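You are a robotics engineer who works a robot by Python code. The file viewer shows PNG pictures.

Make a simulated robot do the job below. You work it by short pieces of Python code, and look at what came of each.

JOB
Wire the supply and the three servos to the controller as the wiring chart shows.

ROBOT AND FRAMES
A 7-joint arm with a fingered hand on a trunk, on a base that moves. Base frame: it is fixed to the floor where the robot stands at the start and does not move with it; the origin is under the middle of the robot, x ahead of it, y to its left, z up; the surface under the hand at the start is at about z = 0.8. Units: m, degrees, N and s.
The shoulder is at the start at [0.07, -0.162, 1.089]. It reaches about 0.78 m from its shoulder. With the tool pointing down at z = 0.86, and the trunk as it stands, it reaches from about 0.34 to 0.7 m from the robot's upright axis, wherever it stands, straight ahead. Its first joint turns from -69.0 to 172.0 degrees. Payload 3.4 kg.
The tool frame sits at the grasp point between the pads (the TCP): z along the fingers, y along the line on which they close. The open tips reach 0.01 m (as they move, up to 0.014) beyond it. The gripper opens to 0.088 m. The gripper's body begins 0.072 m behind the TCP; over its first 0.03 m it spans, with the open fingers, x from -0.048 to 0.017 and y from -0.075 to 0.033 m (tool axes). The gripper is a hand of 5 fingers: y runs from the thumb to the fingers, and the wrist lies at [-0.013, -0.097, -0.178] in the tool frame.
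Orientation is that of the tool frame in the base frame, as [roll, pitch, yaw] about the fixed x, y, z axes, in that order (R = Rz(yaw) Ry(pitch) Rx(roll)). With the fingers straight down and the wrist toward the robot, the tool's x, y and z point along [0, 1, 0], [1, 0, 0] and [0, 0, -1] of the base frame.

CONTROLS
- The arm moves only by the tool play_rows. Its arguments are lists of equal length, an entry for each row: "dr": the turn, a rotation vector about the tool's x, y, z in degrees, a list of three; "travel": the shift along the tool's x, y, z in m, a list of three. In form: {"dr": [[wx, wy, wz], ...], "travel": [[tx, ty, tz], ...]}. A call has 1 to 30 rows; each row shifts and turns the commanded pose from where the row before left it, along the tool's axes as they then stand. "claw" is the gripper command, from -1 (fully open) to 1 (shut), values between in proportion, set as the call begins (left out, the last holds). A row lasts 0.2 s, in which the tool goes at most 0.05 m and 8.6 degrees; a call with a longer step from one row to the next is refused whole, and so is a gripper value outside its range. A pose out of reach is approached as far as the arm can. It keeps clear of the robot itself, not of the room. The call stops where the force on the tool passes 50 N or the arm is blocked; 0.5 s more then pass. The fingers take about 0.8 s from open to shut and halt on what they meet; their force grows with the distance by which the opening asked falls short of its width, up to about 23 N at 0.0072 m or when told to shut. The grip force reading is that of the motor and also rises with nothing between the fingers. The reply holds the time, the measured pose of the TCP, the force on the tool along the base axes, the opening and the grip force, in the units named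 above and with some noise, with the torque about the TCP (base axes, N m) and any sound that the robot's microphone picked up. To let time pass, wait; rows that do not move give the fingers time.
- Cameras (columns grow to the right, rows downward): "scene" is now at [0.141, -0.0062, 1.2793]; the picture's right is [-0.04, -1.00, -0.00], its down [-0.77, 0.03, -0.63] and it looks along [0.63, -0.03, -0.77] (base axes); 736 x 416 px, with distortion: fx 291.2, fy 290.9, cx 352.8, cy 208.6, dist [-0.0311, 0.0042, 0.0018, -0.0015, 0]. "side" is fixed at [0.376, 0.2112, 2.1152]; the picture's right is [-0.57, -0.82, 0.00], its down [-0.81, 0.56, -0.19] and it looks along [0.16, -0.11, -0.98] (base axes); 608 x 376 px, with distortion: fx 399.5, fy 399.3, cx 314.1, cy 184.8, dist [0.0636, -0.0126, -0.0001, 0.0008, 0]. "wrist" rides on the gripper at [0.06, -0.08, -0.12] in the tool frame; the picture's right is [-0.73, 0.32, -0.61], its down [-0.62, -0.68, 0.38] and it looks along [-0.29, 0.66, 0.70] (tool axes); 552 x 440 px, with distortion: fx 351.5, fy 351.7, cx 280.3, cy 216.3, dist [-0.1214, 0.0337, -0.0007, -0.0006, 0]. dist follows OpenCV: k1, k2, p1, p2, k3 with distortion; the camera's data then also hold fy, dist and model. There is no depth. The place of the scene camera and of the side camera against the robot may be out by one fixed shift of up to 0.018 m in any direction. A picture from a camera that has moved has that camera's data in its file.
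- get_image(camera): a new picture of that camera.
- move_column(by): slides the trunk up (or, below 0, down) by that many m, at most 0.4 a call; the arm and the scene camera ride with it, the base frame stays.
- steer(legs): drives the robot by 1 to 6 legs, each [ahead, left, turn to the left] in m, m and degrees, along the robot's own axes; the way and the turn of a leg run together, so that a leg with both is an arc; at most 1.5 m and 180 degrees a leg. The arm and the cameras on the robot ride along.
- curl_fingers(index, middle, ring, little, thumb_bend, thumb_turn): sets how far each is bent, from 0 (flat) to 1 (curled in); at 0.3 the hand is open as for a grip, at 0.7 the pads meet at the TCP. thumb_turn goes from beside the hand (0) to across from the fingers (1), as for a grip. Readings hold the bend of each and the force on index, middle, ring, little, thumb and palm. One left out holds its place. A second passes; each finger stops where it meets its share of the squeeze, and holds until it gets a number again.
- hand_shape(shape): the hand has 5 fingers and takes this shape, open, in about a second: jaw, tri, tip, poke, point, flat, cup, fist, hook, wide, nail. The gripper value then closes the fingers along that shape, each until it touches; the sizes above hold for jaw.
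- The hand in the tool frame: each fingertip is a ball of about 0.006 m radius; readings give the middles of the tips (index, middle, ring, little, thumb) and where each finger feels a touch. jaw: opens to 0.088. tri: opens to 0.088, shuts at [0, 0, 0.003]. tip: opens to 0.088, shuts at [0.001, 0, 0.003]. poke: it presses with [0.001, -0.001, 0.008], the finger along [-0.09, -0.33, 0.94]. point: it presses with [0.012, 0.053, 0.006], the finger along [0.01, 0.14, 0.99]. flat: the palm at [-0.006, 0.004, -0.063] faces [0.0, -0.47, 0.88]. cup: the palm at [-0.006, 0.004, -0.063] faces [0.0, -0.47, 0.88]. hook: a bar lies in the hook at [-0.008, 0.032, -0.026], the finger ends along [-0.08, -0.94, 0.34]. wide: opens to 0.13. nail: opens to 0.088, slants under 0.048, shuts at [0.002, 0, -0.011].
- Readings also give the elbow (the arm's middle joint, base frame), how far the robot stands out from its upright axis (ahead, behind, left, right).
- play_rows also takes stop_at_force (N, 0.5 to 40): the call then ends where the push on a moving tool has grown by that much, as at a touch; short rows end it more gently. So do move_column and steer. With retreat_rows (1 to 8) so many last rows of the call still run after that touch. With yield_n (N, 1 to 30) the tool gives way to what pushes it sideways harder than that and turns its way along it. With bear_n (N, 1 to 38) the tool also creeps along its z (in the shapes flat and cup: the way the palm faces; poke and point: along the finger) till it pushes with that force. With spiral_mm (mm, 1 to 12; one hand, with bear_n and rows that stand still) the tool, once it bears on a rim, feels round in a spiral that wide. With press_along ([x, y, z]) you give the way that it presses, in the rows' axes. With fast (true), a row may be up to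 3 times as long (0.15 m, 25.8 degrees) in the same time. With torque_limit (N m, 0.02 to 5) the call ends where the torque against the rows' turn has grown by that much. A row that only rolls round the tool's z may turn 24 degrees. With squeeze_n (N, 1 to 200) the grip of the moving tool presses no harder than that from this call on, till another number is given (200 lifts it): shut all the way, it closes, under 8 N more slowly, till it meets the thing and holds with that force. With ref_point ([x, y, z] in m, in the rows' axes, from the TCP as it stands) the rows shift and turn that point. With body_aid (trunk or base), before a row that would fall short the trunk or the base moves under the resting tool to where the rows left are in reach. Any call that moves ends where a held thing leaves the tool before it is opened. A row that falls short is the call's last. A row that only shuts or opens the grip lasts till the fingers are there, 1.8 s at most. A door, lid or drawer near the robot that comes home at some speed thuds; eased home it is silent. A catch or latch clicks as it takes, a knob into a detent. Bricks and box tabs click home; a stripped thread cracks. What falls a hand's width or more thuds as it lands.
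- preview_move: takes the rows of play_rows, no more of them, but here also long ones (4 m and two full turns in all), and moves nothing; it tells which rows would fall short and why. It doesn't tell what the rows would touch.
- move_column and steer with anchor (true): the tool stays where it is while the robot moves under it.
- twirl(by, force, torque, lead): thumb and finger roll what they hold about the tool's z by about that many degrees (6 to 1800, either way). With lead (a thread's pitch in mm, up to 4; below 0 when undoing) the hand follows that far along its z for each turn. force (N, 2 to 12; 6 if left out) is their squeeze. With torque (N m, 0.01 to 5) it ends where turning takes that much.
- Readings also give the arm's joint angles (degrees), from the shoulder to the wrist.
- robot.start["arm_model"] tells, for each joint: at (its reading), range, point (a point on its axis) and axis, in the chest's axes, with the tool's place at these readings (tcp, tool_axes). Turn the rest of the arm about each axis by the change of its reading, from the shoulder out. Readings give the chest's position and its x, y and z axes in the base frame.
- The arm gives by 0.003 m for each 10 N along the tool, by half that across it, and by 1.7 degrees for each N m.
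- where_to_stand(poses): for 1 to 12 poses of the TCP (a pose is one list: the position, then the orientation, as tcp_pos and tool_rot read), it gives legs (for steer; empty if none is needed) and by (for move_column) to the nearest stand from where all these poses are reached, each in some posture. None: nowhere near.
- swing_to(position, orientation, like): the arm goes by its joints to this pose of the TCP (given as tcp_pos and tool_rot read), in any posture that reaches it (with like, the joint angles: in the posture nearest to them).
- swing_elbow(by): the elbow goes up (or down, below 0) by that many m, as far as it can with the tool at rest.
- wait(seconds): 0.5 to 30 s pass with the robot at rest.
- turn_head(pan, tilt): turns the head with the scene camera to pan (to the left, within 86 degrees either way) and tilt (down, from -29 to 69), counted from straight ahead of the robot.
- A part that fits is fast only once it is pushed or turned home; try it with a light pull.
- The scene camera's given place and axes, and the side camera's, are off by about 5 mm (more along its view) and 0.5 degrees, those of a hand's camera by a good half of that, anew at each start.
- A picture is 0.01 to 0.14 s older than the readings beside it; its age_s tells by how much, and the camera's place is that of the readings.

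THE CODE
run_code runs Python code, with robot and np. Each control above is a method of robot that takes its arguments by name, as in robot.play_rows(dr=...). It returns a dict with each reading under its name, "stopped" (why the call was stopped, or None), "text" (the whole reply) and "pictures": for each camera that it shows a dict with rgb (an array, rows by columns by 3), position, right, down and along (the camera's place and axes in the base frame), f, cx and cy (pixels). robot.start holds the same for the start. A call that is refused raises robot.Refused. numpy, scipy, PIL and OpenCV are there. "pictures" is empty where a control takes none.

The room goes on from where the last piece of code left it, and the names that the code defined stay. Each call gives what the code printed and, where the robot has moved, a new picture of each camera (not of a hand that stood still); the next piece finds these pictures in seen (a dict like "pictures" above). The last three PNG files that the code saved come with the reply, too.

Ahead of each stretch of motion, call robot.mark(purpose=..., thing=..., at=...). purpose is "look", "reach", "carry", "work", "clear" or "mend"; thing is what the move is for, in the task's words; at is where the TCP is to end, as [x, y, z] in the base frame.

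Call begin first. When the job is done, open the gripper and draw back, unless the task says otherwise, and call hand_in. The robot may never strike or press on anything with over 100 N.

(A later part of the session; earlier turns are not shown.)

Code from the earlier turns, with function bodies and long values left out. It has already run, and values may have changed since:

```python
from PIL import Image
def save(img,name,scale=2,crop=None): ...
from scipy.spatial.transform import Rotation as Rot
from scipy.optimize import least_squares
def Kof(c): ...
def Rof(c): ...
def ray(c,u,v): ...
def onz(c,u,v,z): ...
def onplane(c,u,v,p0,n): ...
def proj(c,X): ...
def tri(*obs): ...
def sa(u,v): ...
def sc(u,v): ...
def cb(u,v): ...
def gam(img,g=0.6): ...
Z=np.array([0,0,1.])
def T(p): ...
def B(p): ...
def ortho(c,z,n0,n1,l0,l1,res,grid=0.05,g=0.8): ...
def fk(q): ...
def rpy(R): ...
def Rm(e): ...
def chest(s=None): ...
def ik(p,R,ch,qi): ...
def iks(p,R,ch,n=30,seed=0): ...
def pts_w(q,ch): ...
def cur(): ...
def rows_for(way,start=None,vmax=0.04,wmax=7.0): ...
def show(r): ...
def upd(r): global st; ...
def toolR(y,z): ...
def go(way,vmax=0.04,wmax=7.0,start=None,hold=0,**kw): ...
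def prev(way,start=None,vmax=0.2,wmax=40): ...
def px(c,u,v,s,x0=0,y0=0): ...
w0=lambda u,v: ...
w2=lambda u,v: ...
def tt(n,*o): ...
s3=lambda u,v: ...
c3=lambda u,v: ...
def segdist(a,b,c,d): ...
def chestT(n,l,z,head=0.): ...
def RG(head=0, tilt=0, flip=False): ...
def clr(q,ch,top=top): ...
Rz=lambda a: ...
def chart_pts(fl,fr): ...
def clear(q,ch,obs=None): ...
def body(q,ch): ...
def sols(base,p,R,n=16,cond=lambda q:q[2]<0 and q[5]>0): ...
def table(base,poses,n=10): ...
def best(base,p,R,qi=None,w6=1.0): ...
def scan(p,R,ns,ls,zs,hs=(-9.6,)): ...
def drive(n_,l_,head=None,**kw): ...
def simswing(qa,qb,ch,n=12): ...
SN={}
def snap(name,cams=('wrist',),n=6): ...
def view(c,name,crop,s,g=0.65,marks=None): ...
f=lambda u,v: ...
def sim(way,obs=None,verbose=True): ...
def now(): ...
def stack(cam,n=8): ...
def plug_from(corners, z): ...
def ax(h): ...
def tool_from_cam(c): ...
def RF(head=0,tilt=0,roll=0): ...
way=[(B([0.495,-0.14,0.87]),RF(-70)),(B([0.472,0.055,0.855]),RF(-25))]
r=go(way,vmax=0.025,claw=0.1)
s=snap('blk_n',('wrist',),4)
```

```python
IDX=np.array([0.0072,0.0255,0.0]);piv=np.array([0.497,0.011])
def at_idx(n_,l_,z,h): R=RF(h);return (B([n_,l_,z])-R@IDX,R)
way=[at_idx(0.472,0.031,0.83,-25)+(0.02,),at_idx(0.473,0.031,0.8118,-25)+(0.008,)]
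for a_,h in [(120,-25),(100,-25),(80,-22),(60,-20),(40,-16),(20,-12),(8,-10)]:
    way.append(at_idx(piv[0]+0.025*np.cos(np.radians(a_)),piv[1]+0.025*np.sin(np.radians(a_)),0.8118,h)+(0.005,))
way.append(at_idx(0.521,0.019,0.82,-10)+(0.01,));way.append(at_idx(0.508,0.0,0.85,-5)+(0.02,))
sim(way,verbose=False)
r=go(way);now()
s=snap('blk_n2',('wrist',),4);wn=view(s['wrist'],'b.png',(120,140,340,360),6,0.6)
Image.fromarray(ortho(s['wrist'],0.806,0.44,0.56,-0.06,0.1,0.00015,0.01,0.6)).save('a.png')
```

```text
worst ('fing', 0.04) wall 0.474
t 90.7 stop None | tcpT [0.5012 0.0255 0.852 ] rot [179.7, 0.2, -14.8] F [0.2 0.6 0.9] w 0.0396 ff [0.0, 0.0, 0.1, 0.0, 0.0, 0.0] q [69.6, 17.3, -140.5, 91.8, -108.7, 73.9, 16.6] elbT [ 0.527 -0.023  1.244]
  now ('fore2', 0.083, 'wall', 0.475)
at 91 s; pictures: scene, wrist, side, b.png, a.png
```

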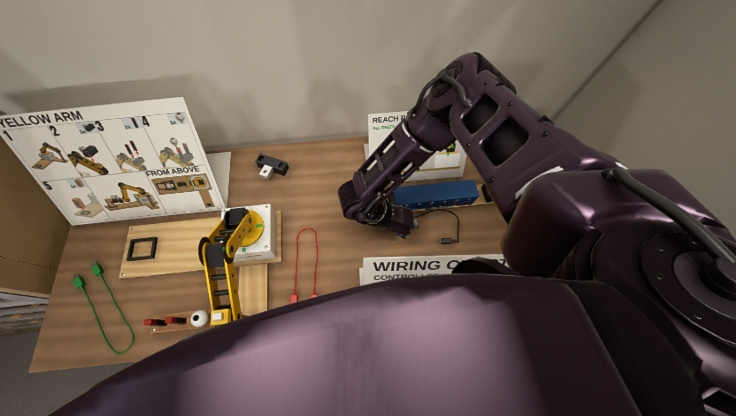

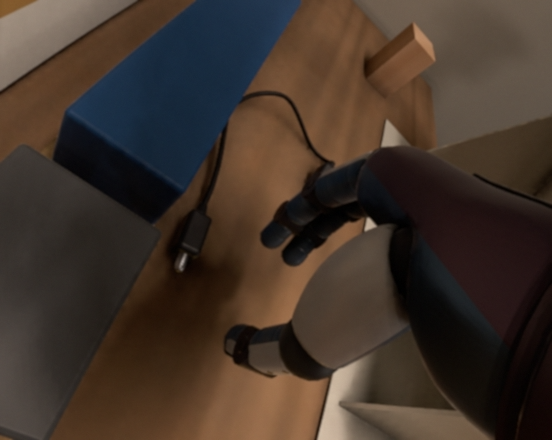

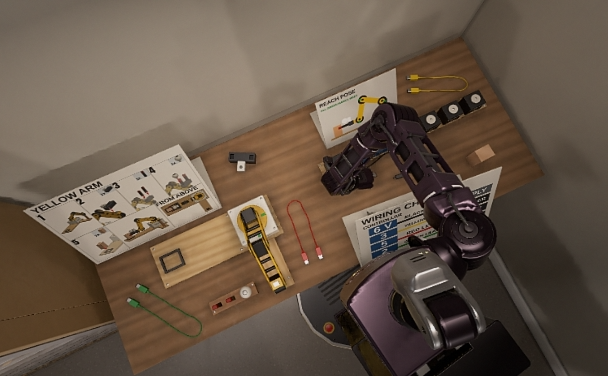

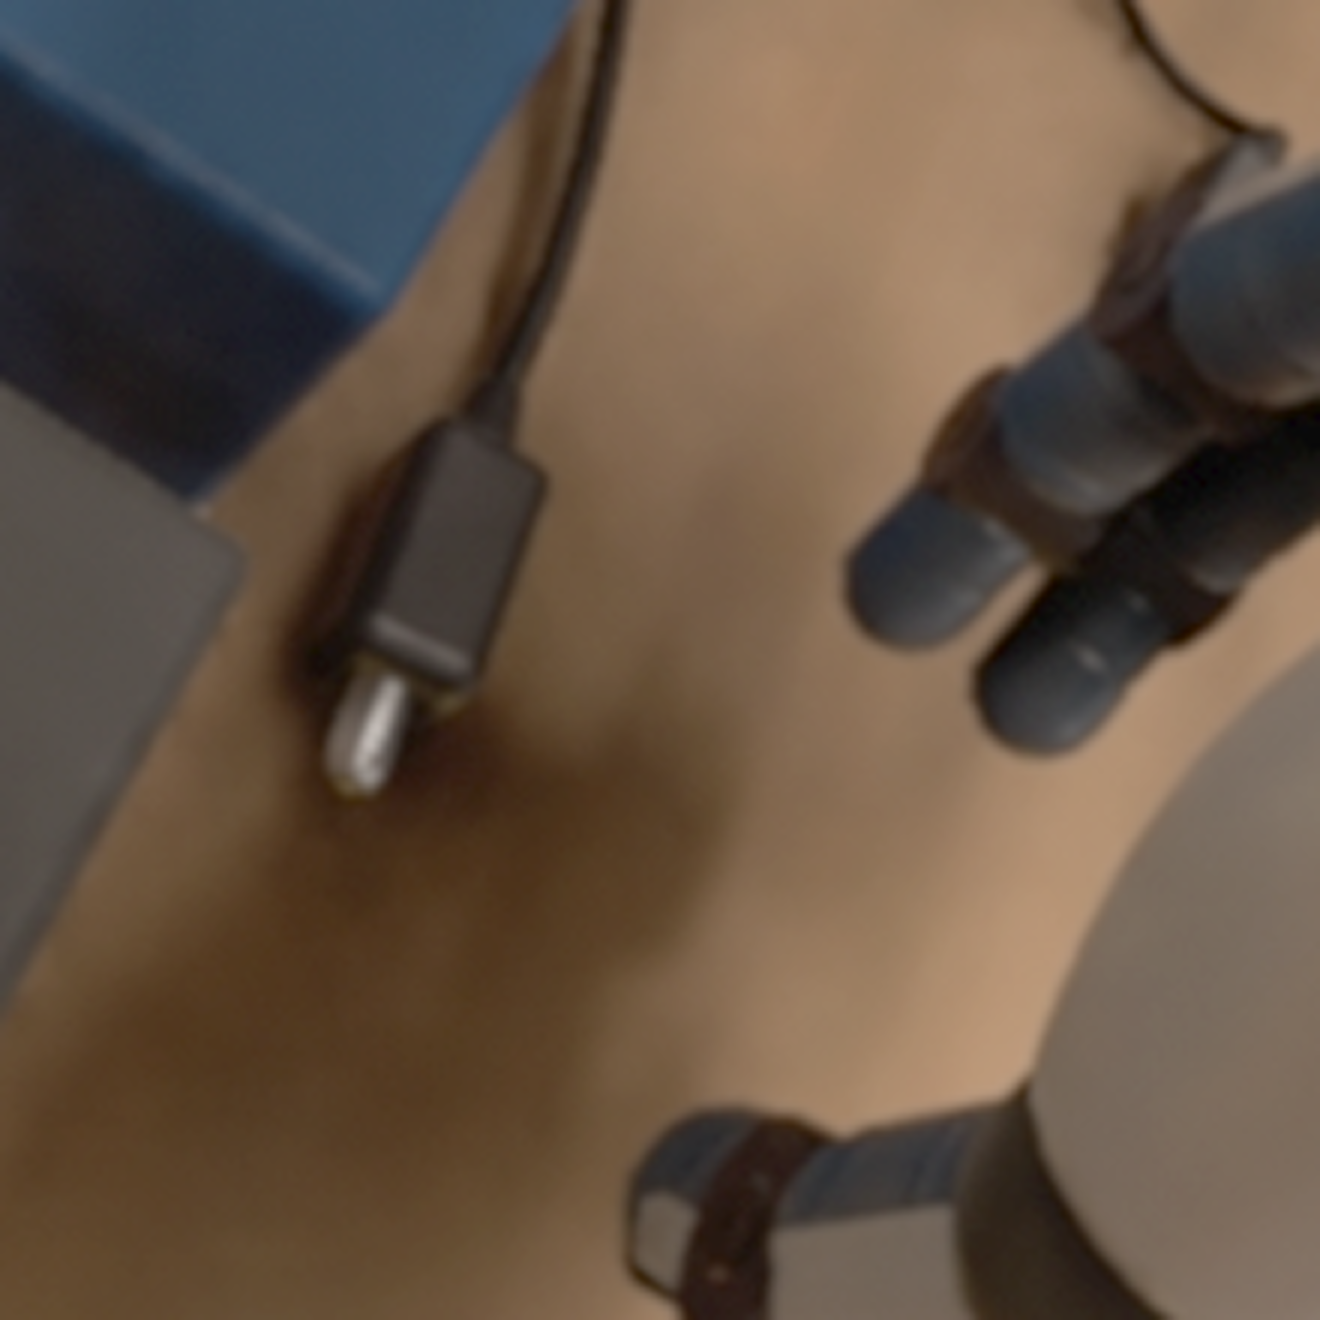

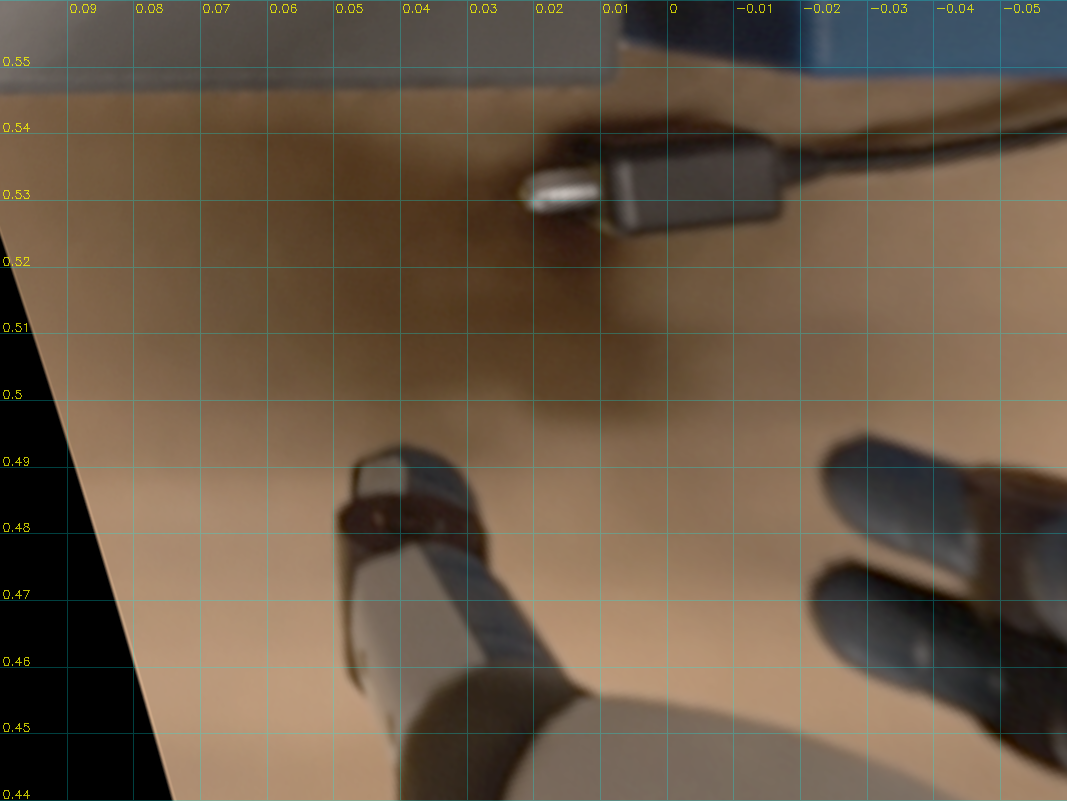

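```python
s=SN['blk_up'];pt,Rt=tool_from_cam(s['wrist']);ft=np.array(s['st']['fingertips'])@Rt.T+pt
SH=B([0.016,0,0])
def fix(c): c=dict(c);c['position']=c['position']-SH;return c
cs,cd=fix(s['scene']),fix(s['side'])
v1=view(cs,'a.png',(580,120,690,200),12,0.55,proj(cs,ft));v2=view(cd,'b.png',(505,65,575,125),16,0.55,proj(cd,ft))
s=SN['blk_r3'];pt3,Rt3=tool_from_cam(SN['blk_r2']['wrist']);ft3=np.array(SN['blk_r2']['st']['fingertips'])@Rt3.T+pt3
c3_=fix(s['scene']);v3=view(c3_,'c.png',(435,185,505,255),14,0.55,proj(c3_,ft3))
print(Rt.T@(cs['position']-pt),Rt.T@(cd['position']-pt),Rt3.T@(c3_['position']-pt3))
```

```text
[-0.2001 -0.5965 -0.3438] [-0.0813 -0.955  -0.8303] [-0.3623  0.1702 -0.7166]
at 91 s; pictures: a.png, b.png, c.png
```

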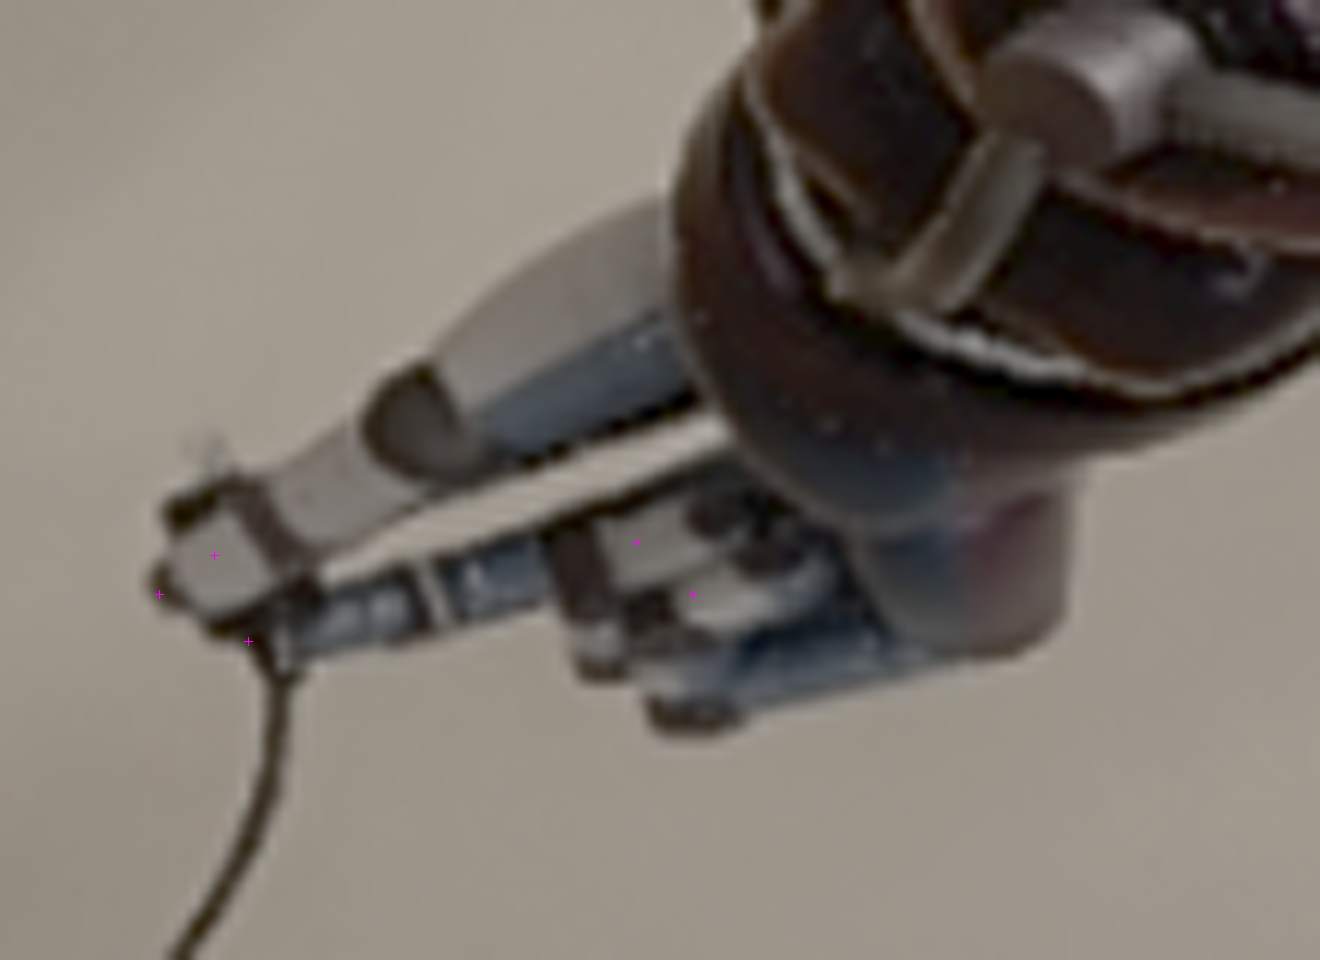

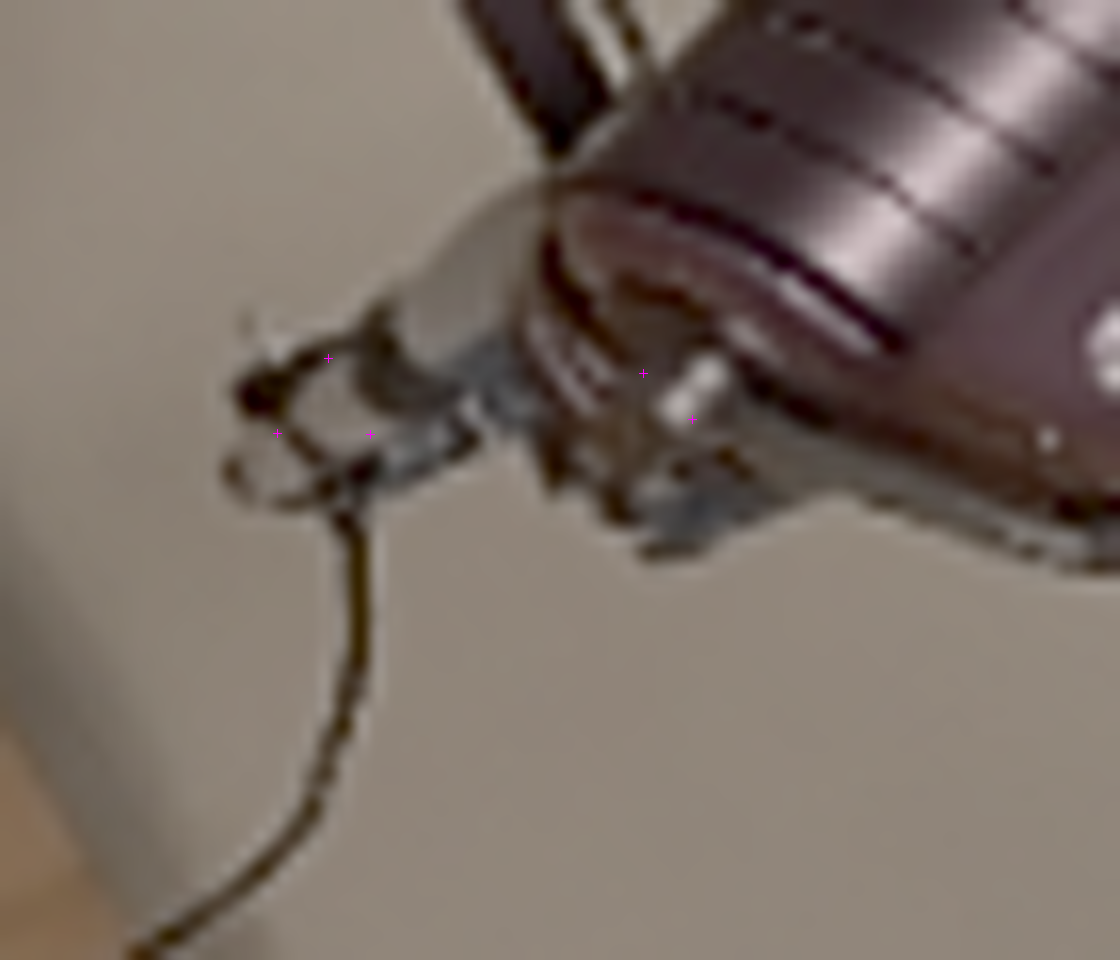

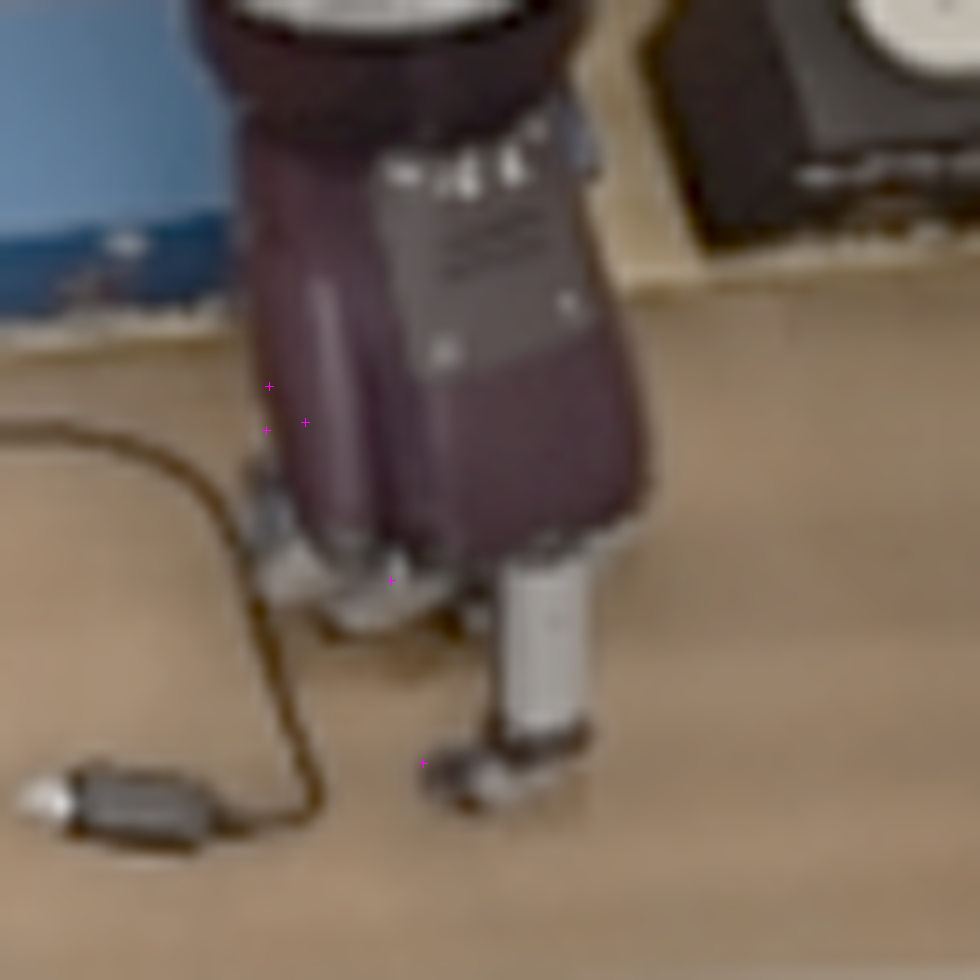

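```python
def intool(c,pt,Rt):
    c=dict(c);c['position']=Rt.T@(c['position']-pt)
    for k in ('right','down','along'): c[k]=Rt.T@c[k]
    return c
ca,cc=intool(cs,pt,Rt),intool(c3_,pt3,Rt3)
for nm,a_,c_ in [('ring PIP',(580,645),(340,590)),('little PIP',(670,700),(275,565))]:
    print(nm,tri((ca,)+v1(*a_)[1:],(cc,)+v3(*c_)[1:]))
Wc=SN['blk_c3']['wrist']
wc=view(Wc,'a.png',(0,130,280,290),5,0.55)
wc2=view(Wc,'b.png',(200,70,420,190),6,0.55)
```

```text
ring PIP (array([-0.0238,  0.0214, -0.0311]), [0.0008, 0.0008])
little PIP (array([-0.0379,  0.0155, -0.0417]), [0.0009, 0.0009])
at 91 s; pictures: a.png, b.png
```

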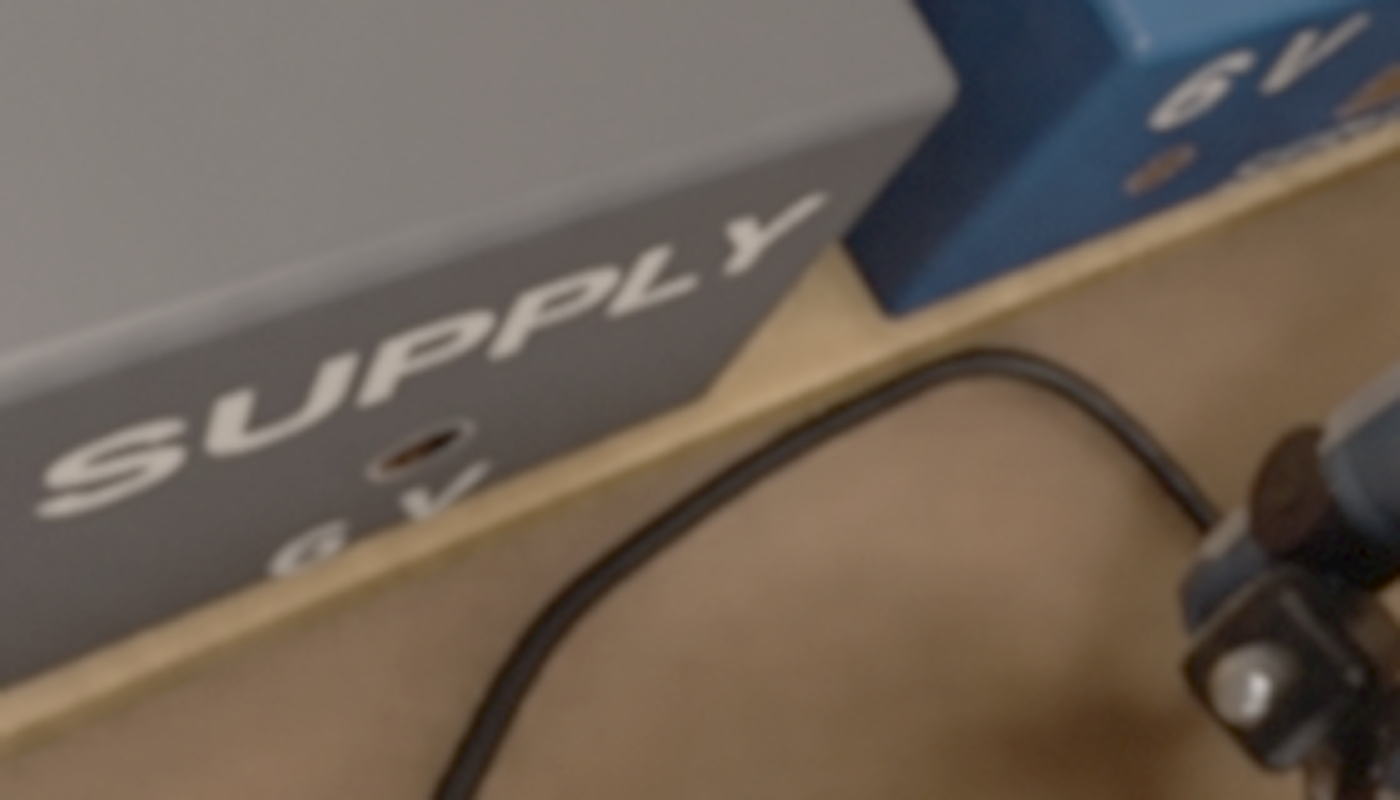

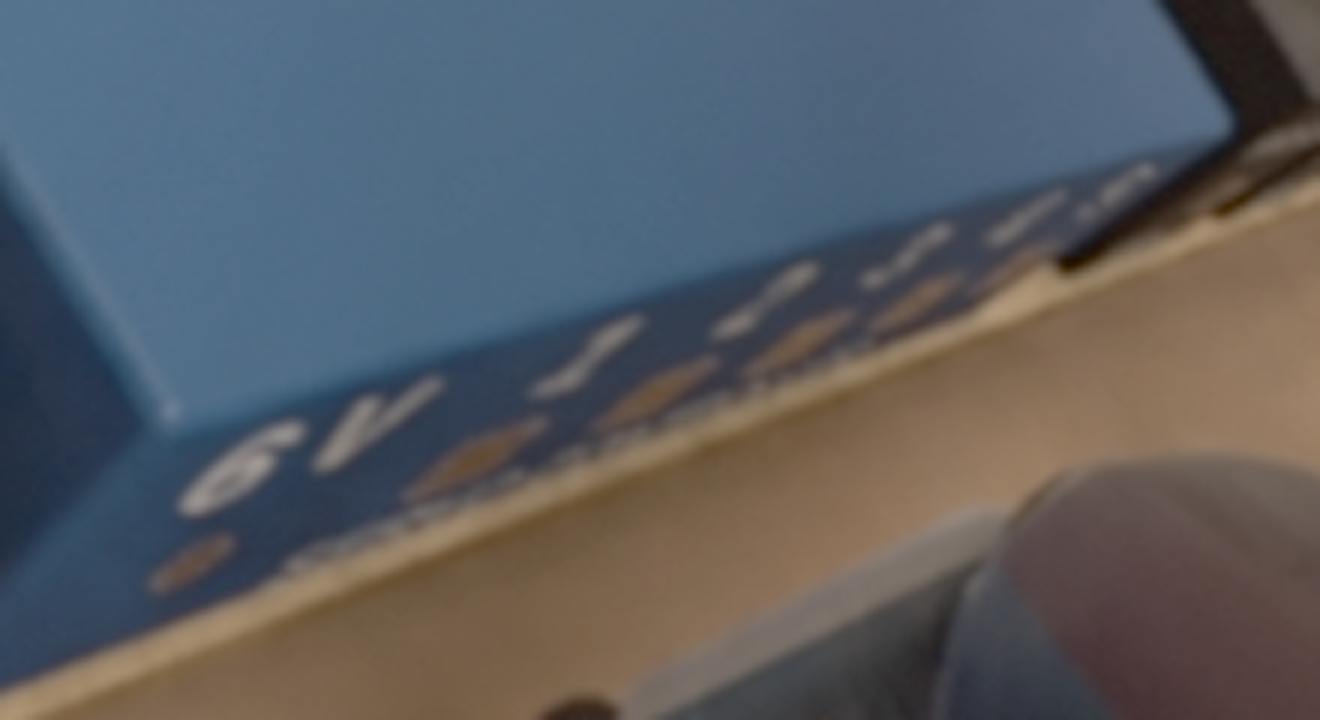

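```python
robot.mark(purpose="mend",thing="black lead",at=B([0.46,-0.108,0.81]).tolist())
way=[(B([0.48,-0.04,0.875]),RF(-50)),(B([0.462,-0.108,0.85]),RF(-102))]
sim(way+[(B([0.462,-0.108,0.81]),RF(-102)),(B([0.49,-0.12,0.93]),RF(-130)),(B([0.52,-0.12,1.05]),RF(-180)),(B([0.50,0.0,0.93]),RF(-185)),(B([0.49,0.06,0.81]),RF(-190)),(B([0.49,0.06,0.87]),RF(-190)),(B([0.49,0.06,0.87]),RF(-90)),(B([0.49,0.06,0.85]),RF(0))])
r=go(way,vmax=0.025,claw=0.25);now()
s=snap('blk_G',('wrist',),4);wn=view(s['wrist'],'b.png',(120,200,340,400),6,0.6)
Image.fromarray(ortho(s['wrist'],0.812,0.42,0.54,-0.17,-0.03,0.00015,0.01,0.6)).save('a.png')
```

```text
sim [ 0.48  -0.04   0.875] [  71.   36. -133.   93.  -91.   69.   30.] [ 0.51 -0.12  1.26] ('fing', 0.097, 'wall', 0.379)
  sim [ 0.462 -0.108  0.85 ] [  60.   53. -123.   79.  -66.   58.   33.] [ 0.45 -0.2   1.25] ('fing', 0.115, 'wall', 0.301)
  sim [ 0.462 -0.108  0.81 ] [  53.   47. -121.   68.  -63.   57.   27.] [ 0.45 -0.18  1.22] ('fing', 0.111, 'wall', 0.324)
  sim [ 0.49 -0.12  0.93] [  69.   68. -118.   88.  -57.   60.   48.] [ 0.42 -0.25  1.3 ] ('fing', 0.111, 'wall', 0.25)
  sim [ 0.52 -0.12  1.05] [  81.   91. -111.  107.  -56.   51.   94.] [ 0.32 -0.3   1.35] ('cam', 0.13, 'wall', 0.201)
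  sim [0.5  0.   0.93] [  70.   67. -125.  109.  -74.   13.  118.] [ 0.42 -0.25  1.31] ('cam', 0.051, 'wall', 0.252)
  sim [0.49 0.06 0.81] [  53.   45. -124.   88.  -75.   -4.  125.] [ 0.45 -0.17  1.21] ('cam', 0.058, 'wall', 0.331)
  sim [0.49 0.06 0.87] [  73.   44. -146.  103.  -56.  -14.  117.] [ 0.49 -0.16  1.28] ('cam', 0.057, 'wall', 0.337)
  sim [0.49 0.06 0.87] [  67.   30. -124.   81.  -68.   62.   49.] [ 0.52 -0.09  1.24] ('fing', 0.071, 'wall', 0.412)
  sim [0.49 0.06 0.85] [  71.    9. -145.   92. -106.   71.   19.] [0.53 0.02 1.25] ('fore2', 0.067, 'wall', 0.502)
  worst ('cam', 0.051) wall 0.201
t 94.1 stop None | tcpT [ 0.4636 -0.1101  0.8484] rot [-179.8, 0.0, -111.5] F [ 0.2  0.2 -0.4] w 0.0331 ff [0.0, 0.1, 0.1, 0.0, 0.0, 0.0] q [58.1, 54.0, -119.1, 79.1, -69.3, 59.8, 34.3] elbT [ 0.447 -0.202  1.25 ]
  now ('fing', 0.116, 'wall', 0.297)
at 94 s; pictures: scene, wrist, side, b.png, a.png
```

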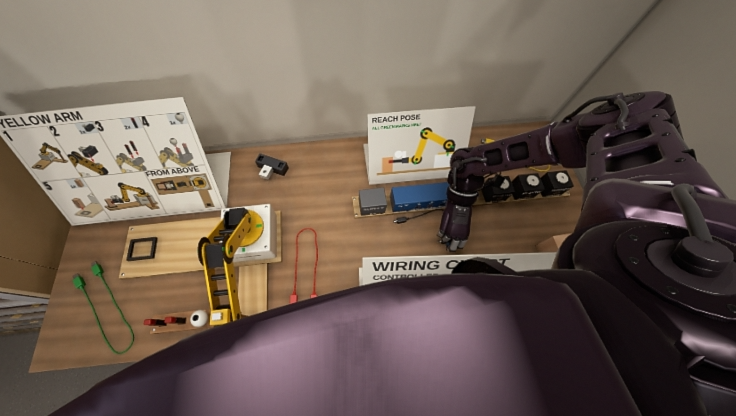

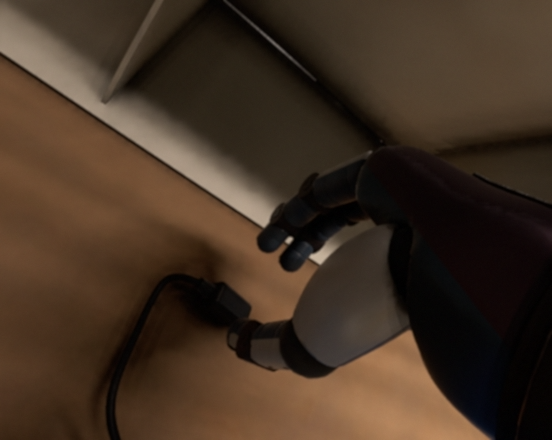

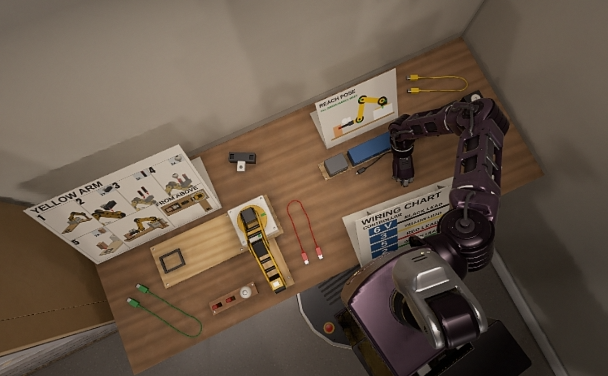

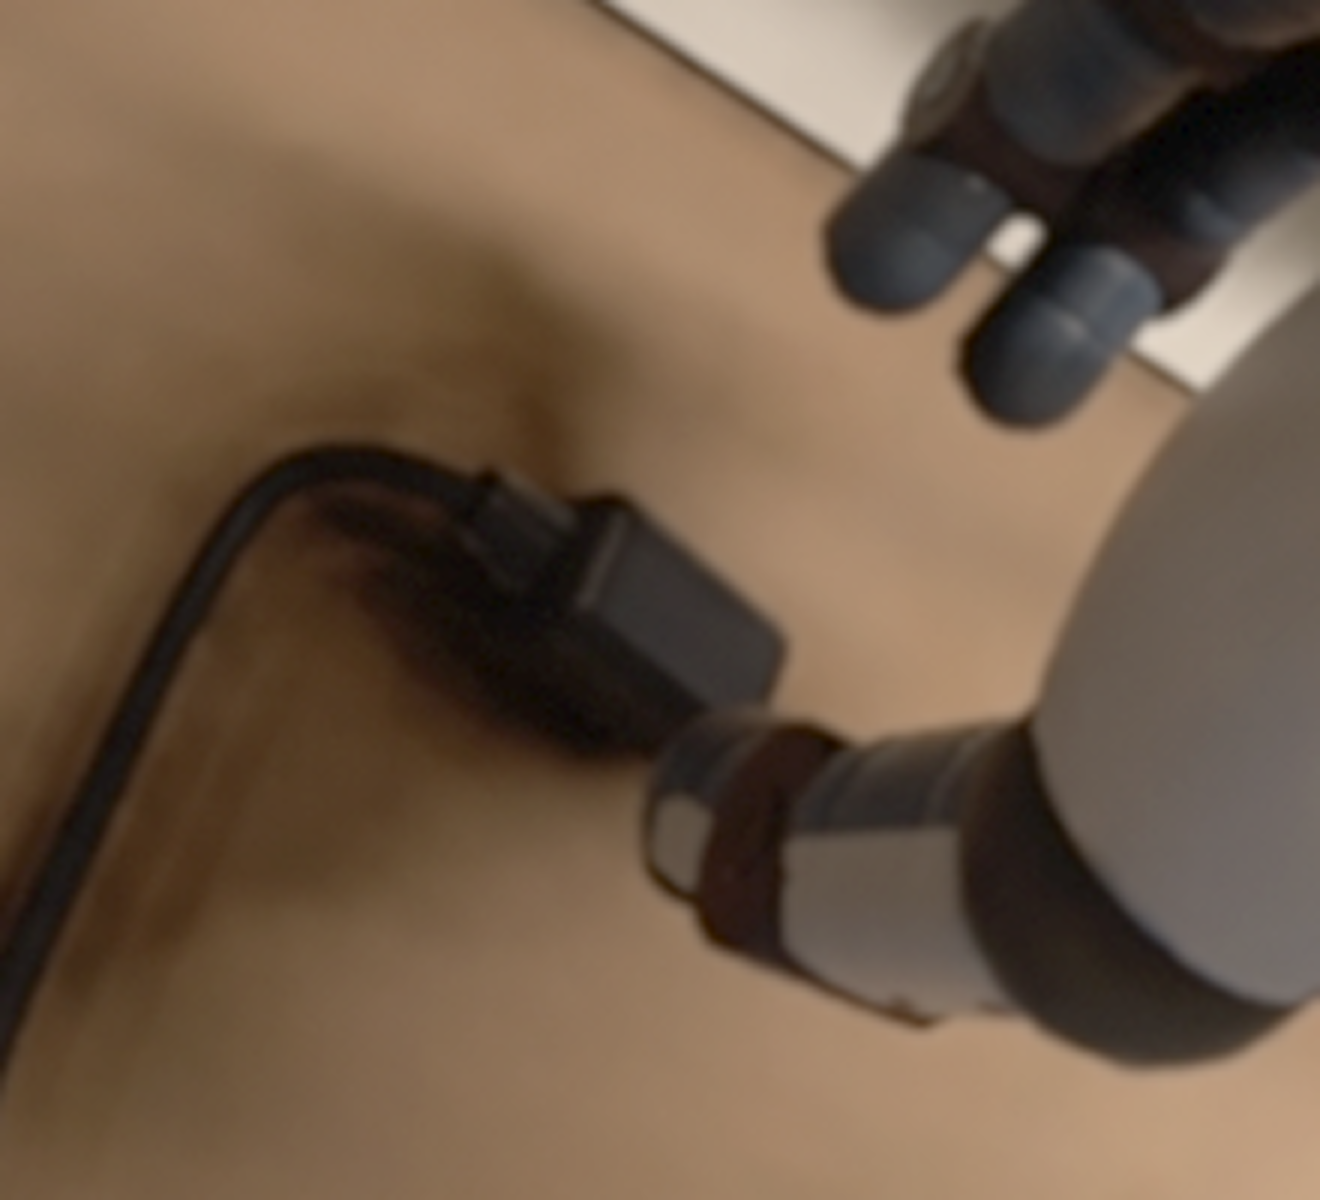

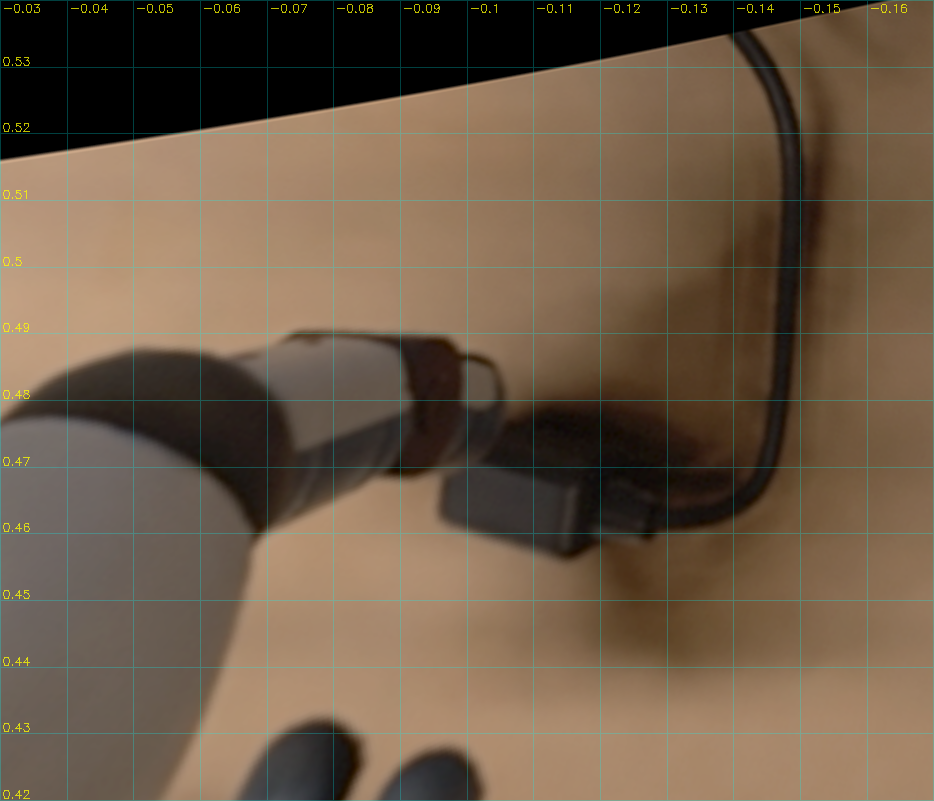

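```python
def fitG(x):
    c=np.array([x[0],x[1],0.]);h,pi=x[2],x[3]
    a=ax(h)*np.cos(np.radians(pi))-Z*np.sin(np.radians(pi));lf=ax(h+90);up=np.cross(a,lf)
    c[2]=0.80+0.012*np.sin(np.radians(pi))+0.00625*np.cos(np.radians(pi))
    pts=[c-0.0115*a-0.0055*lf+0.0058*up,c-0.0115*a+0.0055*lf+0.0058*up,c+0.0118*a+0.0055*lf+0.0058*up]
    return c,(proj(s['wrist'],B(np.array(pts)))-np.array([wn(*q)[1:] for q in [(578,603),(628,510),(788,640)]])).ravel()
r_=least_squares(lambda x:fitG(x)[1],[0.465,-0.107,80,10]);print(r_.x,r_.fun,fitG(r_.x)[0])
```

```text
[ 0.4659 -0.109  82.2415 17.5471] [-0.0514  1.5043 -0.048  -2.0877  0.2046  0.515 ] [ 0.4659 -0.109   0.8096]
at 94 s; pictures: none, as the robot has not moved
```

```python
def fixpose():
    c=robot.get_image(camera='wrist')['pictures']['wrist'];pt,Rt=tool_from_cam(c);p,R=cur()
    return (pt+p)/2,Rot.from_matrix([R,Rt]).mean().as_matrix()
R=RF(-99,10);g=B([0.4655,-0.1085,0.8087])-R@[0,-0.001,0.0035]
r=go([(g+[0,0,0.015],R,0.015),(g,R,0.006)],start=fixpose(),hold=1)
r=upd(robot.play_rows(dr=[[0,0,0]],travel=[[0,0,0]],claw=1,squeeze_n=13));print(r['fingertips'],r.get('touch'))
s=snap('blk_G2',('wrist',),3);wg=view(s['wrist'],'a.png',(180,190,340,350),7,0.5)
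```

```text
t 95.5 stop None | tcpT [ 0.4625 -0.1068  0.8129] rot [179.9, -9.7, -108.7] F [ 0.5 -0.6 -0.3] w 0.0331 ff [0.1, 0.0, 0.0, 0.0, 0.0, 0.0] q [54.5, 43.2, -121.7, 68.4, -72.2, 61.8, 40.3] elbT [ 0.465 -0.155  1.215]
t 97.0 stop None | tcpT [ 0.4623 -0.1067  0.813 ] rot [179.9, -9.7, -108.7] F [0.5 0.8 0.1] w 0.0091 ff [4.8, 6.0, 0.0, 0.1, 11.0, 0.1] q [54.5, 43.2, -121.7, 68.5, -72.3, 61.7, 40.4] elbT [ 0.465 -0.155  1.215]
[[0.0074, 0.0101, 0.0029], [-0.007, 0.0087, 0.0042], [-0.0212, -0.006, -0.0499], [-0.0312, -0.0055, -0.0542], [0.0014, -0.0122, 0.0022]] [[0.0081, 0.0059, 0.0033], [-0.0072, 0.0049, 0.004], None, None, [-0.0003, -0.0088, 0.0022]]
at 97 s; pictures: scene, wrist, side, a.png
```

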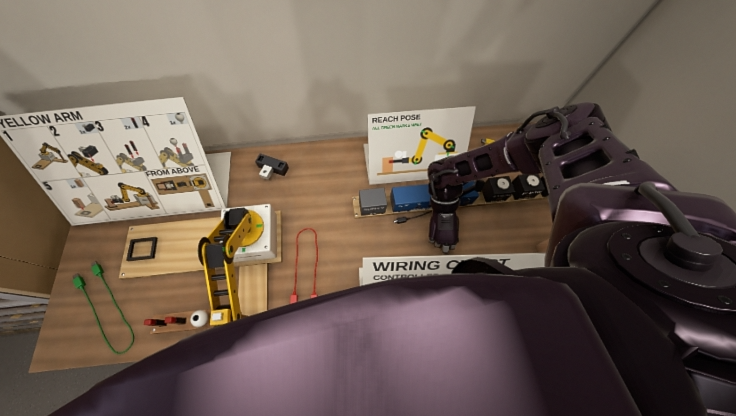

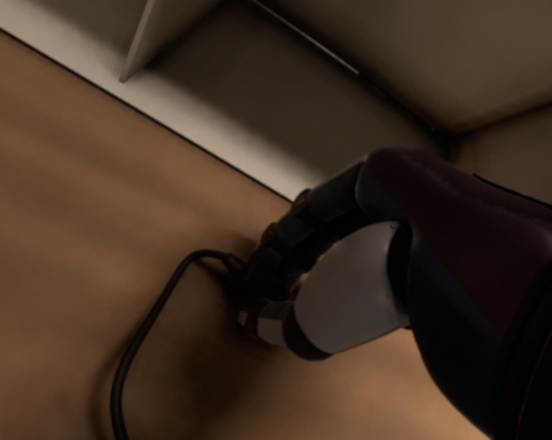

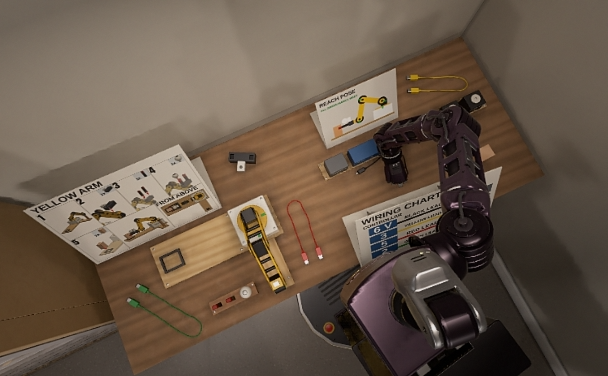

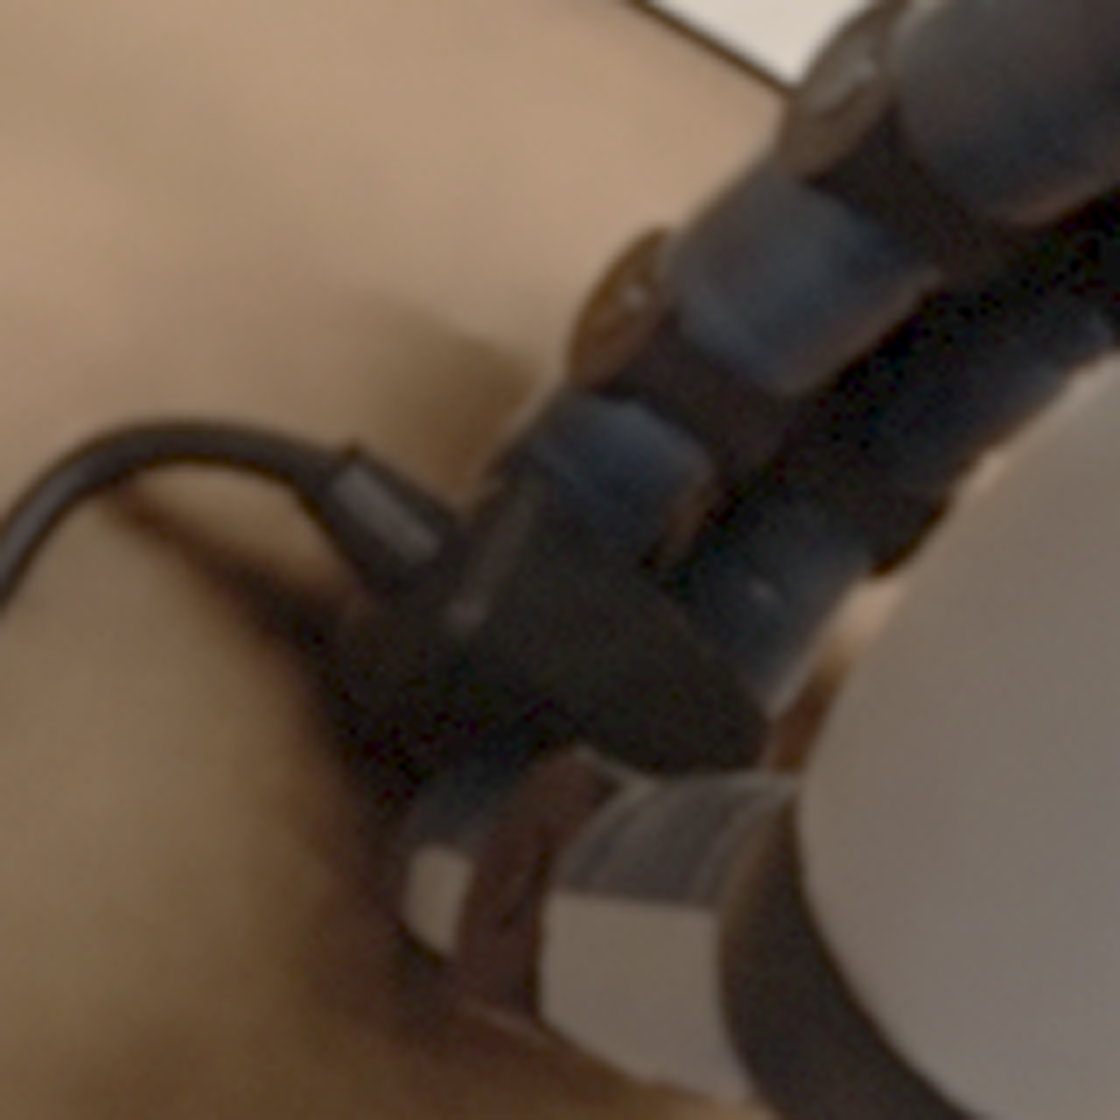

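```python
robot.mark(purpose="mend",thing="black lead",at=B([0.495,0.06,0.812]).tolist())
way=[(B([0.48,-0.115,0.92]),RF(-125,8)),(B([0.525,-0.125,1.045]),RF(-180,0))]
sim(way,verbose=False)
r=go(way,vmax=0.025);now();print(r.get('touch'))
s=snap('blk_h',('wrist','scene','side'),2)
v1=view(s['scene'],'a.png',(370,130,570,290),6,0.7);v2=view(s['side'],'b.png',(330,100,470,220),8,0.7)
```

```text
worst ('fing', 0.109) wall 0.202
t 100.3 stop None | tcpT [ 0.5259 -0.125   1.0455] rot [179.8, 0.0, 170.7] F [0.5 0.1 0.2] w 0.008 ff [5.4, 6.9, 0.0, 0.0, 12.3, 0.1] q [75.6, 89.9, -105.6, 105.3, -55.3, 51.3, 92.0] elbT [ 0.324 -0.298  1.356]
  now ('cam', 0.131, 'wall', 0.201)
[[0.0073, 0.0058, 0.0028], [-0.008, 0.0054, 0.0046], None, None, [-0.0002, -0.0094, 0.0029]]
at 102 s; pictures: scene, wrist, side, a.png, b.png
```

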